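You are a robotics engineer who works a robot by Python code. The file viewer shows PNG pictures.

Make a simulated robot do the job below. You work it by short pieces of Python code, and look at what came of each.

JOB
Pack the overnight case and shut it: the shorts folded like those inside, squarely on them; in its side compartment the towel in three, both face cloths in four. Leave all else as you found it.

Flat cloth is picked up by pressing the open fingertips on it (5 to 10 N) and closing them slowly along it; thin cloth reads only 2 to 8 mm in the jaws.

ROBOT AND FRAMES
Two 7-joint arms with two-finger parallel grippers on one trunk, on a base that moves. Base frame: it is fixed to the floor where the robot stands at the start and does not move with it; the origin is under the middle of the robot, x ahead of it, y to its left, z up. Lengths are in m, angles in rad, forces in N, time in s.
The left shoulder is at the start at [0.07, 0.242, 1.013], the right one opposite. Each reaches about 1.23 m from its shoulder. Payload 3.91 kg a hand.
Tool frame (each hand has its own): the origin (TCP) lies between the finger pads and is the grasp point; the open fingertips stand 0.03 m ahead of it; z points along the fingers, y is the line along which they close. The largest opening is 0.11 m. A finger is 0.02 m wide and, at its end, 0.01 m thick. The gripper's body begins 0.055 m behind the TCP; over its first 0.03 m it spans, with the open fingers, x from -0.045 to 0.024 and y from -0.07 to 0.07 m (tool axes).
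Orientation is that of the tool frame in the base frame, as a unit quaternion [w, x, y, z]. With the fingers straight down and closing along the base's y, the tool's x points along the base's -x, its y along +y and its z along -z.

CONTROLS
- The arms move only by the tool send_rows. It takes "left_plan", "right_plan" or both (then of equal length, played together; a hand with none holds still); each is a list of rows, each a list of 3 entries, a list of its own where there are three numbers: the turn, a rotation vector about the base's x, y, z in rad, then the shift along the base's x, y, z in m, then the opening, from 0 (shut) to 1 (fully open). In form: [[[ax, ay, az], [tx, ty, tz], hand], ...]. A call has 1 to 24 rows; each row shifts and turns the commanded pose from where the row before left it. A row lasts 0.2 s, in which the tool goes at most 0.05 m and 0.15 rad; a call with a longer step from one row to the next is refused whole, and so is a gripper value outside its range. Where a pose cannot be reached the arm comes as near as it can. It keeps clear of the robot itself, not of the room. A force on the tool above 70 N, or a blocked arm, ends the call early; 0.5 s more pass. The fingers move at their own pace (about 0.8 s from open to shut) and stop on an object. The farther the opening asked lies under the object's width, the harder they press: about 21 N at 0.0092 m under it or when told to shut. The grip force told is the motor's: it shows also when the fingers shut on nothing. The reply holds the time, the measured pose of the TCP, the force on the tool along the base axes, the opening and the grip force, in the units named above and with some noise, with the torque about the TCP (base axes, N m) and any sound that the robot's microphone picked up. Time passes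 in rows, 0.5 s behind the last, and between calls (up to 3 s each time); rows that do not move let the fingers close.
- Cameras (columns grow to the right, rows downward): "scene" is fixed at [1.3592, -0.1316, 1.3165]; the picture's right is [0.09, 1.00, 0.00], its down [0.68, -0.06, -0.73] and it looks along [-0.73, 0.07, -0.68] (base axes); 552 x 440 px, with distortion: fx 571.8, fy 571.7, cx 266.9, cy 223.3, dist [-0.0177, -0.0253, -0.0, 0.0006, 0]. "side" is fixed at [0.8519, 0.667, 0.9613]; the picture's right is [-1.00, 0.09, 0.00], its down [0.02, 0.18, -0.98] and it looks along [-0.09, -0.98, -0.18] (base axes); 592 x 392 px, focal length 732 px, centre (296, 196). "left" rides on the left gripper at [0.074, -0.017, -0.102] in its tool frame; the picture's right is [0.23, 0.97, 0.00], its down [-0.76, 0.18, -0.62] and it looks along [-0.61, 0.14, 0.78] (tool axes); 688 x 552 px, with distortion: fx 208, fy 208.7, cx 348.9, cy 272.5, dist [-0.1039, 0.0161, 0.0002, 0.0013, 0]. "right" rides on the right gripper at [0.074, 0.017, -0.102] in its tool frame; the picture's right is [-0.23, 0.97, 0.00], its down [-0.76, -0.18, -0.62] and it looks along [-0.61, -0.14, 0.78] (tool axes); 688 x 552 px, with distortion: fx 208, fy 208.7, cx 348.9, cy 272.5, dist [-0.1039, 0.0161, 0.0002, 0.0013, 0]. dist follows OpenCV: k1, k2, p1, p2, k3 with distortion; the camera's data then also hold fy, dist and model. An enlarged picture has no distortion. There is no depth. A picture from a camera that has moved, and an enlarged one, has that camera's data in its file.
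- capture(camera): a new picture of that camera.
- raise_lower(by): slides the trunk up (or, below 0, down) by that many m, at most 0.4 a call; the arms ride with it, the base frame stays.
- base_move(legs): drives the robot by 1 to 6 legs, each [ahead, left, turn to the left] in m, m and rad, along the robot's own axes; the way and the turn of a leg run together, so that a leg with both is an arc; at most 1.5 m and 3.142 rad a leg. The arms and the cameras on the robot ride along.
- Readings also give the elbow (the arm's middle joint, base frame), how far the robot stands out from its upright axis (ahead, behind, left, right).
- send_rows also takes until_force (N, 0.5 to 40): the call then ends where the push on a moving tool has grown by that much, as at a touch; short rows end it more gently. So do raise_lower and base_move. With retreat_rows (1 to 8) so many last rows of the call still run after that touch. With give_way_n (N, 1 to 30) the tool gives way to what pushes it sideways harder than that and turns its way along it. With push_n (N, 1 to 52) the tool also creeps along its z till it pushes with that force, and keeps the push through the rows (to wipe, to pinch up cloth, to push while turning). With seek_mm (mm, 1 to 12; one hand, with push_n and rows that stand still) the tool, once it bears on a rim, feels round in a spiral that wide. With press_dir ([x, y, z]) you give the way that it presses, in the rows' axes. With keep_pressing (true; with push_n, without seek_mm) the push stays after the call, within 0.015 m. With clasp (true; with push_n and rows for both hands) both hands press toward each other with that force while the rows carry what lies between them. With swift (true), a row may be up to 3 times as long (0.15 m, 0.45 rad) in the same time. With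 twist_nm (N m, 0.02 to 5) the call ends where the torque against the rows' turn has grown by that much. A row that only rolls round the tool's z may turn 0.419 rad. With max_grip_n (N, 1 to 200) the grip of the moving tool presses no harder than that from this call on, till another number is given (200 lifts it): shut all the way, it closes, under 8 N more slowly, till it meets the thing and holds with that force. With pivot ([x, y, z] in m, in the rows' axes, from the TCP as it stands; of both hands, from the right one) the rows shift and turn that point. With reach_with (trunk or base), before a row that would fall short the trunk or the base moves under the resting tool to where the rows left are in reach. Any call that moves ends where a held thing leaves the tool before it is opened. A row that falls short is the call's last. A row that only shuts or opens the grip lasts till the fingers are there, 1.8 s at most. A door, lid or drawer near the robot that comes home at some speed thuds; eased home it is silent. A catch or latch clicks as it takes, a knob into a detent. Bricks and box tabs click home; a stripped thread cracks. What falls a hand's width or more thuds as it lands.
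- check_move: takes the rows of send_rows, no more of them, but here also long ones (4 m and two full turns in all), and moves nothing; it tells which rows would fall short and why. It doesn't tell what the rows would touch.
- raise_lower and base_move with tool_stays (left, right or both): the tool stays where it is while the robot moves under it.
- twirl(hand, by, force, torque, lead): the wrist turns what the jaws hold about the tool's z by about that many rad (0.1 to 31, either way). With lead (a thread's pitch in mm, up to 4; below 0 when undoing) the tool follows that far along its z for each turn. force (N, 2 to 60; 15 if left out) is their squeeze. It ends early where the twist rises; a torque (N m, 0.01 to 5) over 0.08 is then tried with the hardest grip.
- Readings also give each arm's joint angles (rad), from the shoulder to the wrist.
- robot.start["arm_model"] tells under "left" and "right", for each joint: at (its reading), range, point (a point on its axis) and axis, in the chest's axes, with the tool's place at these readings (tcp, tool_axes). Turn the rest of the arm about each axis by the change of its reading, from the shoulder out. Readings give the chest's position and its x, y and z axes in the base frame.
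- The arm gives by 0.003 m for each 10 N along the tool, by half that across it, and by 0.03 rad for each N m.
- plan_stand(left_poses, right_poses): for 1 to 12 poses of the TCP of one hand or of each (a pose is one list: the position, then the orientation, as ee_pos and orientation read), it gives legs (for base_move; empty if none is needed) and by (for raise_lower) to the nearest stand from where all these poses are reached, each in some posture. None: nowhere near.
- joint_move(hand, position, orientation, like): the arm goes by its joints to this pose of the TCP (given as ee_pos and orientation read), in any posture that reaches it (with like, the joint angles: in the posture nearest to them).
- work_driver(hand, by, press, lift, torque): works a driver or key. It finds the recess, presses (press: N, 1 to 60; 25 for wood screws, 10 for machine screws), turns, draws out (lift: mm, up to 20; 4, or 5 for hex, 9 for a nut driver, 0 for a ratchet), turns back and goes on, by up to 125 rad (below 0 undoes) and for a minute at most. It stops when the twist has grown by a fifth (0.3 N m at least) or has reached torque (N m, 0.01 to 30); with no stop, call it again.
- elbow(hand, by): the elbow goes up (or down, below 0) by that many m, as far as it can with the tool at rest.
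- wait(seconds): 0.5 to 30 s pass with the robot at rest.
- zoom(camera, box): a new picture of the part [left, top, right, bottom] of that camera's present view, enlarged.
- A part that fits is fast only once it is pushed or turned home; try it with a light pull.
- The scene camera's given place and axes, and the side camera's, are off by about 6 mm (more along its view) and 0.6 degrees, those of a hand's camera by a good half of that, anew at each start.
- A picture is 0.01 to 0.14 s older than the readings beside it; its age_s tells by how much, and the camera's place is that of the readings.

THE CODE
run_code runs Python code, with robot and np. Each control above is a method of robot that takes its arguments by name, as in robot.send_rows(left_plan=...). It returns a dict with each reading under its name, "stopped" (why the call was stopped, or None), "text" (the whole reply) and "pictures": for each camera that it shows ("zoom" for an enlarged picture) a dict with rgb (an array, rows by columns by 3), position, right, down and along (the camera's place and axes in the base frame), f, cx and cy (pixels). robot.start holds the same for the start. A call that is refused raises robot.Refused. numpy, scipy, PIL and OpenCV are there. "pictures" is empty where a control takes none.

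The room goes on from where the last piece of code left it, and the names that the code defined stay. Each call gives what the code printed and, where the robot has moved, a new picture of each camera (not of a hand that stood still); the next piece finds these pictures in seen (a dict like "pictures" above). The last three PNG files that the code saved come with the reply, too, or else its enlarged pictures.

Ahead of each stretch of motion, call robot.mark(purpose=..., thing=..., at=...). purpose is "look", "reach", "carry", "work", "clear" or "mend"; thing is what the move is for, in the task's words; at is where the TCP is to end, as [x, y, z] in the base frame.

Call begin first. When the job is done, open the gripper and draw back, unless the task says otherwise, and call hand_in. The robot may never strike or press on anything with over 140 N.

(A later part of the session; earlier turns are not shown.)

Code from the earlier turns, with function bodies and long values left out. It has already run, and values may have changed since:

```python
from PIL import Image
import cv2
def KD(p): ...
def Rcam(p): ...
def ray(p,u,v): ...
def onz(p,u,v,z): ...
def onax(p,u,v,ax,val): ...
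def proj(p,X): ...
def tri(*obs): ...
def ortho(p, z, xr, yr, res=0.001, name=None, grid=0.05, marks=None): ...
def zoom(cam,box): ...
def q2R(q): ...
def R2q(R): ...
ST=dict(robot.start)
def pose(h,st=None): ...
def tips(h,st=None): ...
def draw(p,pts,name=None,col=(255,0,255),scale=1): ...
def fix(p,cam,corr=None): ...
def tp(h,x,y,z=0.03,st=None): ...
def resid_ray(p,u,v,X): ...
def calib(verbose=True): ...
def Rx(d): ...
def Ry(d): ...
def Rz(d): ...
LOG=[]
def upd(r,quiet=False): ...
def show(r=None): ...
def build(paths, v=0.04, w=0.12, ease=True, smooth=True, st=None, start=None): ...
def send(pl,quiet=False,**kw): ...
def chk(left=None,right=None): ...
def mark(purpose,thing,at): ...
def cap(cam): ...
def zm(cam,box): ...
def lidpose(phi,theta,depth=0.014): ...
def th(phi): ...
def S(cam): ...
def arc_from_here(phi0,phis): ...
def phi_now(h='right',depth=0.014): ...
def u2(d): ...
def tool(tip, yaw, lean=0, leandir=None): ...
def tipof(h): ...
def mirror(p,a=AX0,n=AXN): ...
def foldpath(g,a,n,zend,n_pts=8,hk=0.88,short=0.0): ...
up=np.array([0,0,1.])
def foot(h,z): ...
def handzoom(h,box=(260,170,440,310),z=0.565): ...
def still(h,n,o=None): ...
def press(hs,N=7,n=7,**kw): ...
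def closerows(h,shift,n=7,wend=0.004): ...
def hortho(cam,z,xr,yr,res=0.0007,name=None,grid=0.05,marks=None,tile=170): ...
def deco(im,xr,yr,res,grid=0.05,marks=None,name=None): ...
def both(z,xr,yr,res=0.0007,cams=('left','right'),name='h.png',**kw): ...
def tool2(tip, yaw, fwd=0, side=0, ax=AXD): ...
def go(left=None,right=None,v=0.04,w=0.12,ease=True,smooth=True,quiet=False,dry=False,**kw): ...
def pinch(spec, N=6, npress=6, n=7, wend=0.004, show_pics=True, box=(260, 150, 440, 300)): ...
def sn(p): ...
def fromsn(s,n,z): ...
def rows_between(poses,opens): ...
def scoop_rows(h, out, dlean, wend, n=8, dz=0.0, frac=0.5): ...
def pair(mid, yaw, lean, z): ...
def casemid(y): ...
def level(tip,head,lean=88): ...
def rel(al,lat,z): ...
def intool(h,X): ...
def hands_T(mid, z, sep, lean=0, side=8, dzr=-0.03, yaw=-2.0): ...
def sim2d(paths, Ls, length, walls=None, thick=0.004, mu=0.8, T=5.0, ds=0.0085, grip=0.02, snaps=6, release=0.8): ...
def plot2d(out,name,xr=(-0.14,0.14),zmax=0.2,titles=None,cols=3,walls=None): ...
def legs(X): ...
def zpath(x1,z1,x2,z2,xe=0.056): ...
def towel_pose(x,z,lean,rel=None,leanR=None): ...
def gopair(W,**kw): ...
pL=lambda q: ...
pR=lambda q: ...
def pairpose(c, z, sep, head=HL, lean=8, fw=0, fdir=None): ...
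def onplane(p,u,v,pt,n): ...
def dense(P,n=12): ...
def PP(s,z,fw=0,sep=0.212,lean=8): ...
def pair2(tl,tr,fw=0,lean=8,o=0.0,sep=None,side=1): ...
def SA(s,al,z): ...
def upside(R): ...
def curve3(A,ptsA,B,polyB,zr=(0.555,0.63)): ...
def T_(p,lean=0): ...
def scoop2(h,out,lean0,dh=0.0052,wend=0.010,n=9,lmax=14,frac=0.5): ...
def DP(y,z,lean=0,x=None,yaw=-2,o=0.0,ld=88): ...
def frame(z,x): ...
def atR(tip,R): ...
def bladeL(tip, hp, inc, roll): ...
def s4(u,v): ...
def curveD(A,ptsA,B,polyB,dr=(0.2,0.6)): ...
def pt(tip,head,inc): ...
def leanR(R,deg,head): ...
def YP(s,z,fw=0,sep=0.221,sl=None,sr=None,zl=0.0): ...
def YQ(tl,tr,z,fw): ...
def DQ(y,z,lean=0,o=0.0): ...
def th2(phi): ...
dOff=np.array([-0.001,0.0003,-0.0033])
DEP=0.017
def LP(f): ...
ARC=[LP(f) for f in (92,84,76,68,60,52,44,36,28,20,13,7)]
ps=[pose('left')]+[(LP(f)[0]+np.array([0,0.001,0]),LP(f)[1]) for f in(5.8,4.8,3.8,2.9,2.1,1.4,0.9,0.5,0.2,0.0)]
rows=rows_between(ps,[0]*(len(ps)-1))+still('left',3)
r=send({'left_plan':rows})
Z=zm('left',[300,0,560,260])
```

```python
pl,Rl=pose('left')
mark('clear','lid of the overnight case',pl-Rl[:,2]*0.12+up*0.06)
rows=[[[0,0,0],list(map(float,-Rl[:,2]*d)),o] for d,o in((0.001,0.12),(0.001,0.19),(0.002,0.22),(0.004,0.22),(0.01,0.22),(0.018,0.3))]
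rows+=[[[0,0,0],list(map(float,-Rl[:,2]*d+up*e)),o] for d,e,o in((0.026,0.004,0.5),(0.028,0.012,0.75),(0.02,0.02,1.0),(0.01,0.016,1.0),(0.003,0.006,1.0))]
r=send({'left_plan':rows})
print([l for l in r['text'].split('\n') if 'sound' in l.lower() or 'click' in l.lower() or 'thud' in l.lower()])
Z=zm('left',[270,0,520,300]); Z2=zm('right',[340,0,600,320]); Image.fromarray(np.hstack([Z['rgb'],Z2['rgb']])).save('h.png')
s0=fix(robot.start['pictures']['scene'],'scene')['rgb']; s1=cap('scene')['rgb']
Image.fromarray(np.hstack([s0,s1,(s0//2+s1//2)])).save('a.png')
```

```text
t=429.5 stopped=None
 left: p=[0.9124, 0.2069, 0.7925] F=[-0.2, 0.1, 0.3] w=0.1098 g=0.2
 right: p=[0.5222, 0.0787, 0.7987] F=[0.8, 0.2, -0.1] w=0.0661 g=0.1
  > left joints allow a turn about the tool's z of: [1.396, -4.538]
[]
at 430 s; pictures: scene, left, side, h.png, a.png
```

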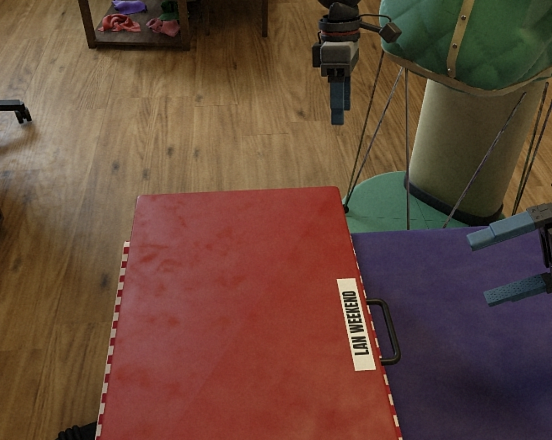

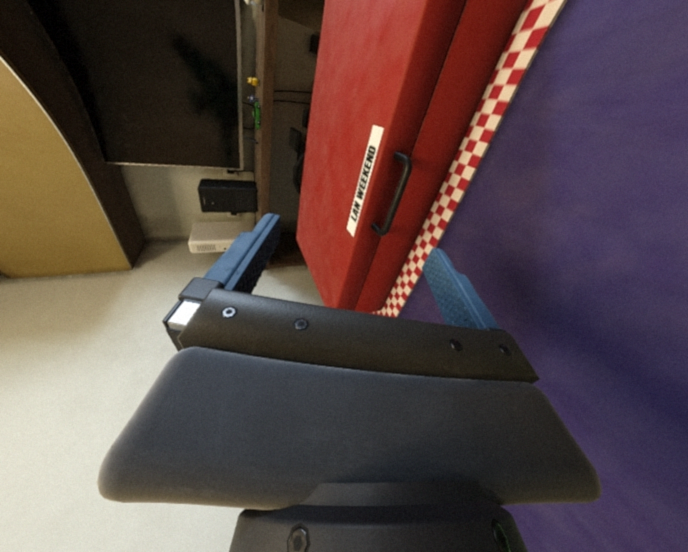

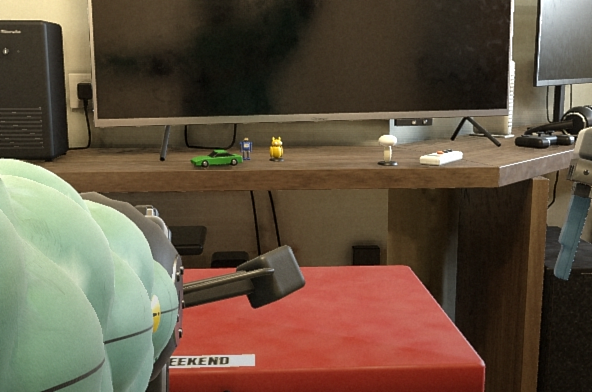

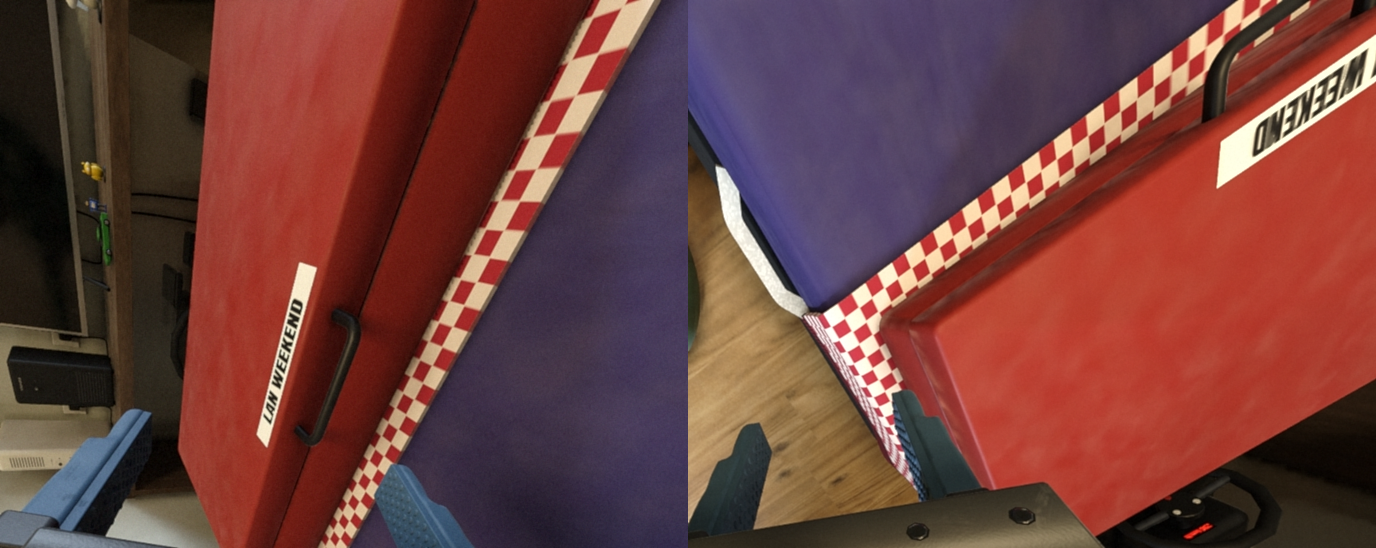

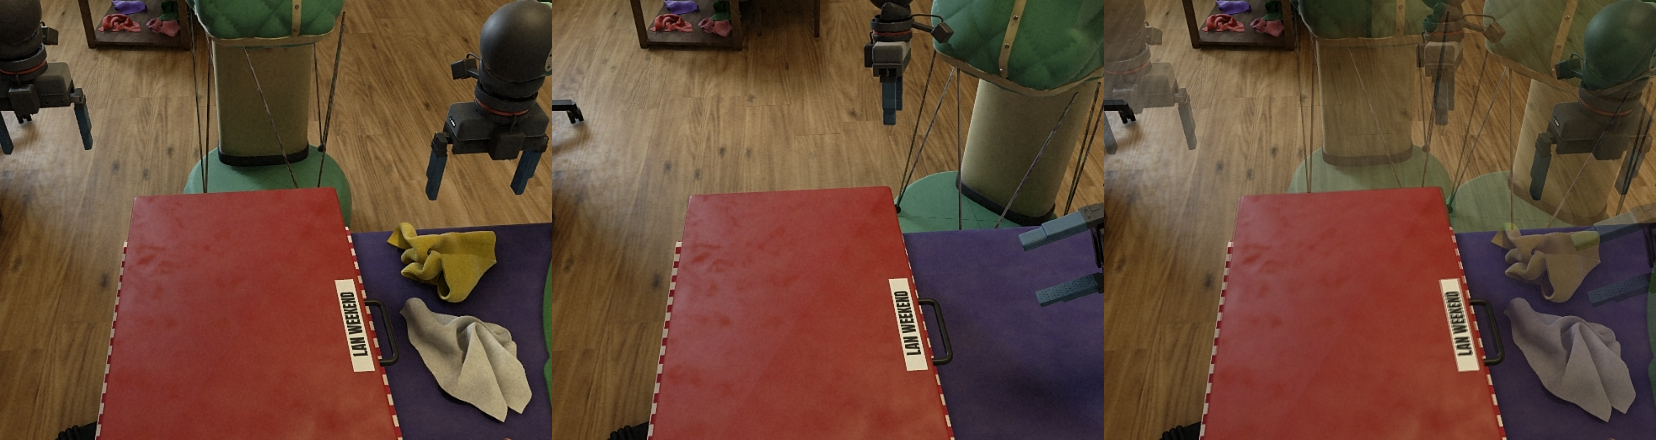

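```python
d0=robot.start['pictures']['side']['rgb']; d1=cap('side')['rgb']
Image.fromarray(np.vstack([np.hstack([d0,d1]),cv2.resize(np.hstack([d0[250:392,200:496],d1[250:392,200:496]]),None,fx=2,fy=2,interpolation=cv2.INTER_CUBIC)])).save('a.png')
sc0=fix(robot.start['pictures']['scene'],'scene'); sc1=cap('scene'); sd0=fix(robot.start['pictures']['side'],'side'); sd1=cap('side')
def shift(a,b,box):
    x0,y0,x1,y1=box; t=cv2.cvtColor(a,cv2.COLOR_RGB2GRAY)[y0:y1,x0:x1].astype(np.float32); s=cv2.cvtColor(b,cv2.COLOR_RGB2GRAY)[y0-8:y1+8,x0-8:x1+8].astype(np.float32)
    t=cv2.resize(t,None,fx=5,fy=5); s=cv2.resize(s,None,fx=5,fy=5); m=cv2.matchTemplate(s,t,cv2.TM_CCOEFF_NORMED); _,v,_,l=cv2.minMaxLoc(m); return np.array(l)/5-8,round(v,2)
a=shift(sc0['rgb'],sc1['rgb'],(335,325,378,378)); b=shift(d0,d1,(205,348,262,374)); print(a,b)
Lc=cap('left'); X0=onz(sc0,372,370,0.692); X1=onz(sc1,372+a[0][0],370+a[0][1],0.692); print('label shift',(X1-X0).round(4))
```

```text
(array([ 1.2, -1. ]), 0.97) (array([ 0.2, -0.8]), 0.98)
label shift [-0.0013  0.0018  0.    ]
at 430 s; pictures: a.png
```

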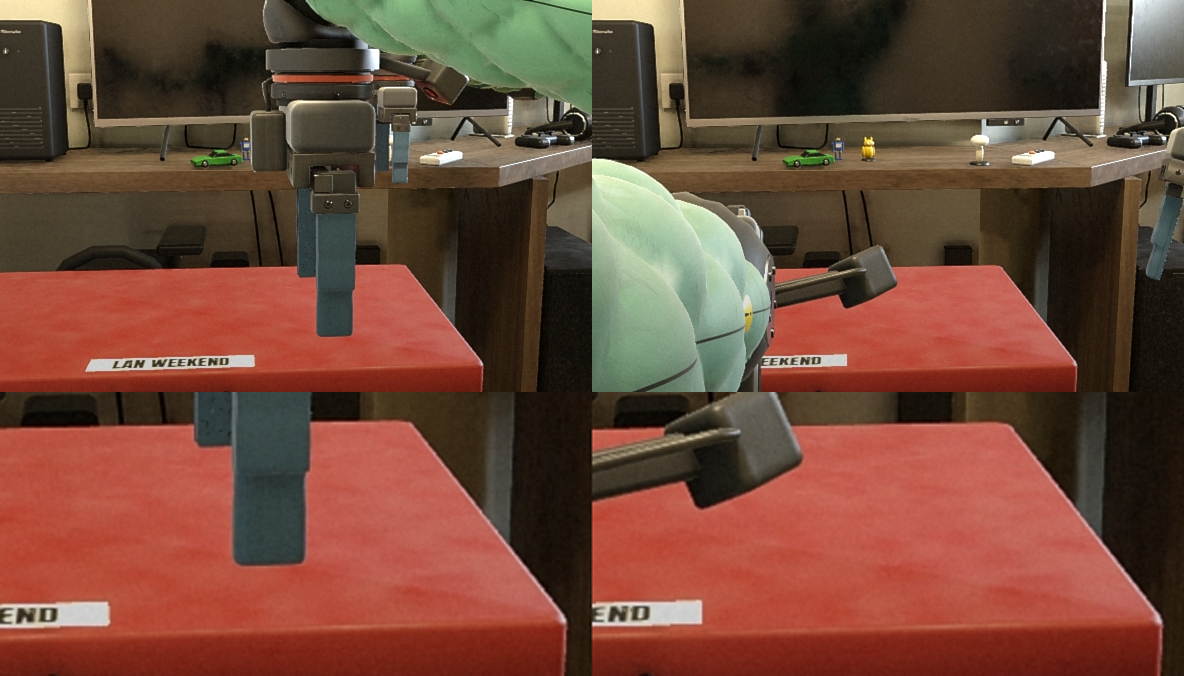

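```python
import re
for i,t in enumerate(LOG):
    for l in t.split('\n'):
        if re.search('sound|click|thud|heard|microph',l,re.I): print(i,l)
for i,t in enumerate(LOG[:8]):
    print(i,[l for l in t.split('\n') if l.startswith(('right_ee_pos','right_contact','clock'))])
Z=zm('left',[370,60,470,200]); Z2=zm('left',[320,210,420,320]); Image.fromarray(np.hstack([Z['rgb'],Z2['rgb']])).save('h.png')
```

```text
0 ['clock: 4.9', 'right_ee_pos: [0.9113, 0.0987, 0.747]', 'right_contact_force: [0.2, -0.3, -0.1]']
1 ['clock: 6.0', 'right_ee_pos: [0.9102, 0.0865, 0.6869]', 'right_contact_force: [0.3, -0.5, -0.3]']
2 ['clock: 6.8', 'right_ee_pos: [0.9103, 0.0858, 0.6864]', 'right_contact_force: [0.5, -2.2, 0.2]']
3 ['clock: 10.1', 'right_ee_pos: [0.9071, -0.0694, 0.9633]', 'right_contact_force: [-3.2, 3.2, -4.4]']
4 ['clock: 12.8', 'right_ee_pos: [0.8977, -0.3416, 1.0294]', 'right_contact_force: [4.0, 5.2, -0.4]']
5 ['clock: 14.3', 'right_ee_pos: [0.8983, -0.3609, 1.0275]', 'right_contact_force: [-3.3, 0.3, -1.3]']
6 ['clock: 17.2', 'right_ee_pos: [0.8974, -0.3874, 1.0208]', 'right_contact_force: [-0.4, 5.7, 1.0]']
7 ['clock: 18.4', 'right_ee_pos: [0.8987, -0.3879, 1.0188]', 'right_contact_force: [0.4, 2.2, -0.1]']
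at 430 s; pictures: h.png
```

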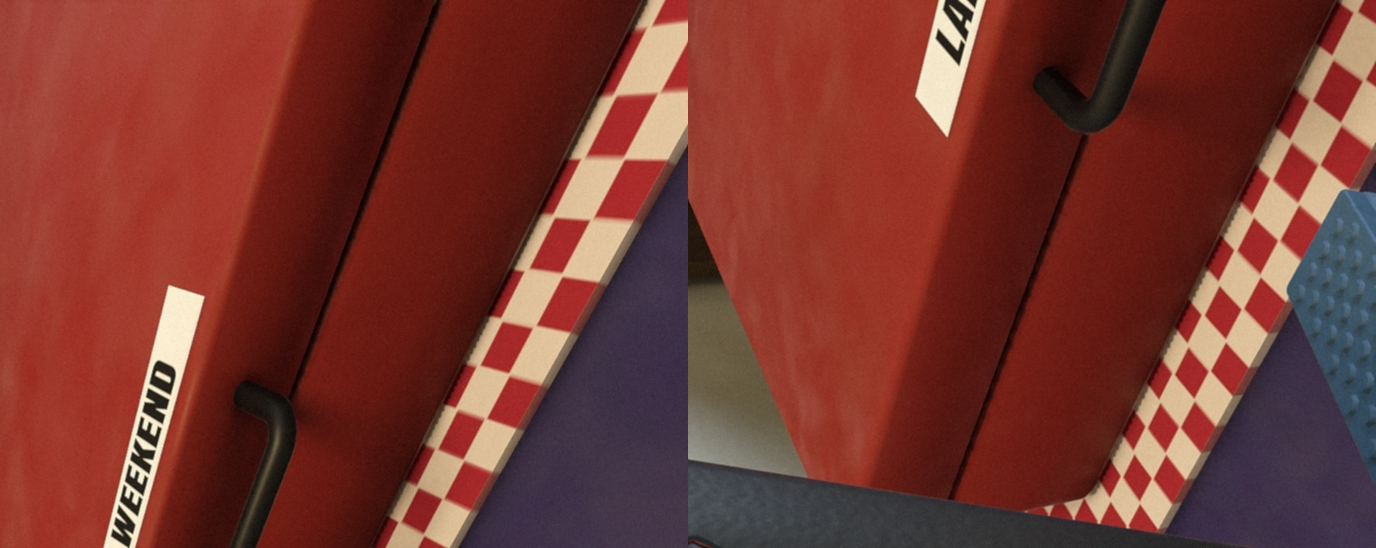

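Request:
hand_in()

```text
Handed in.
```

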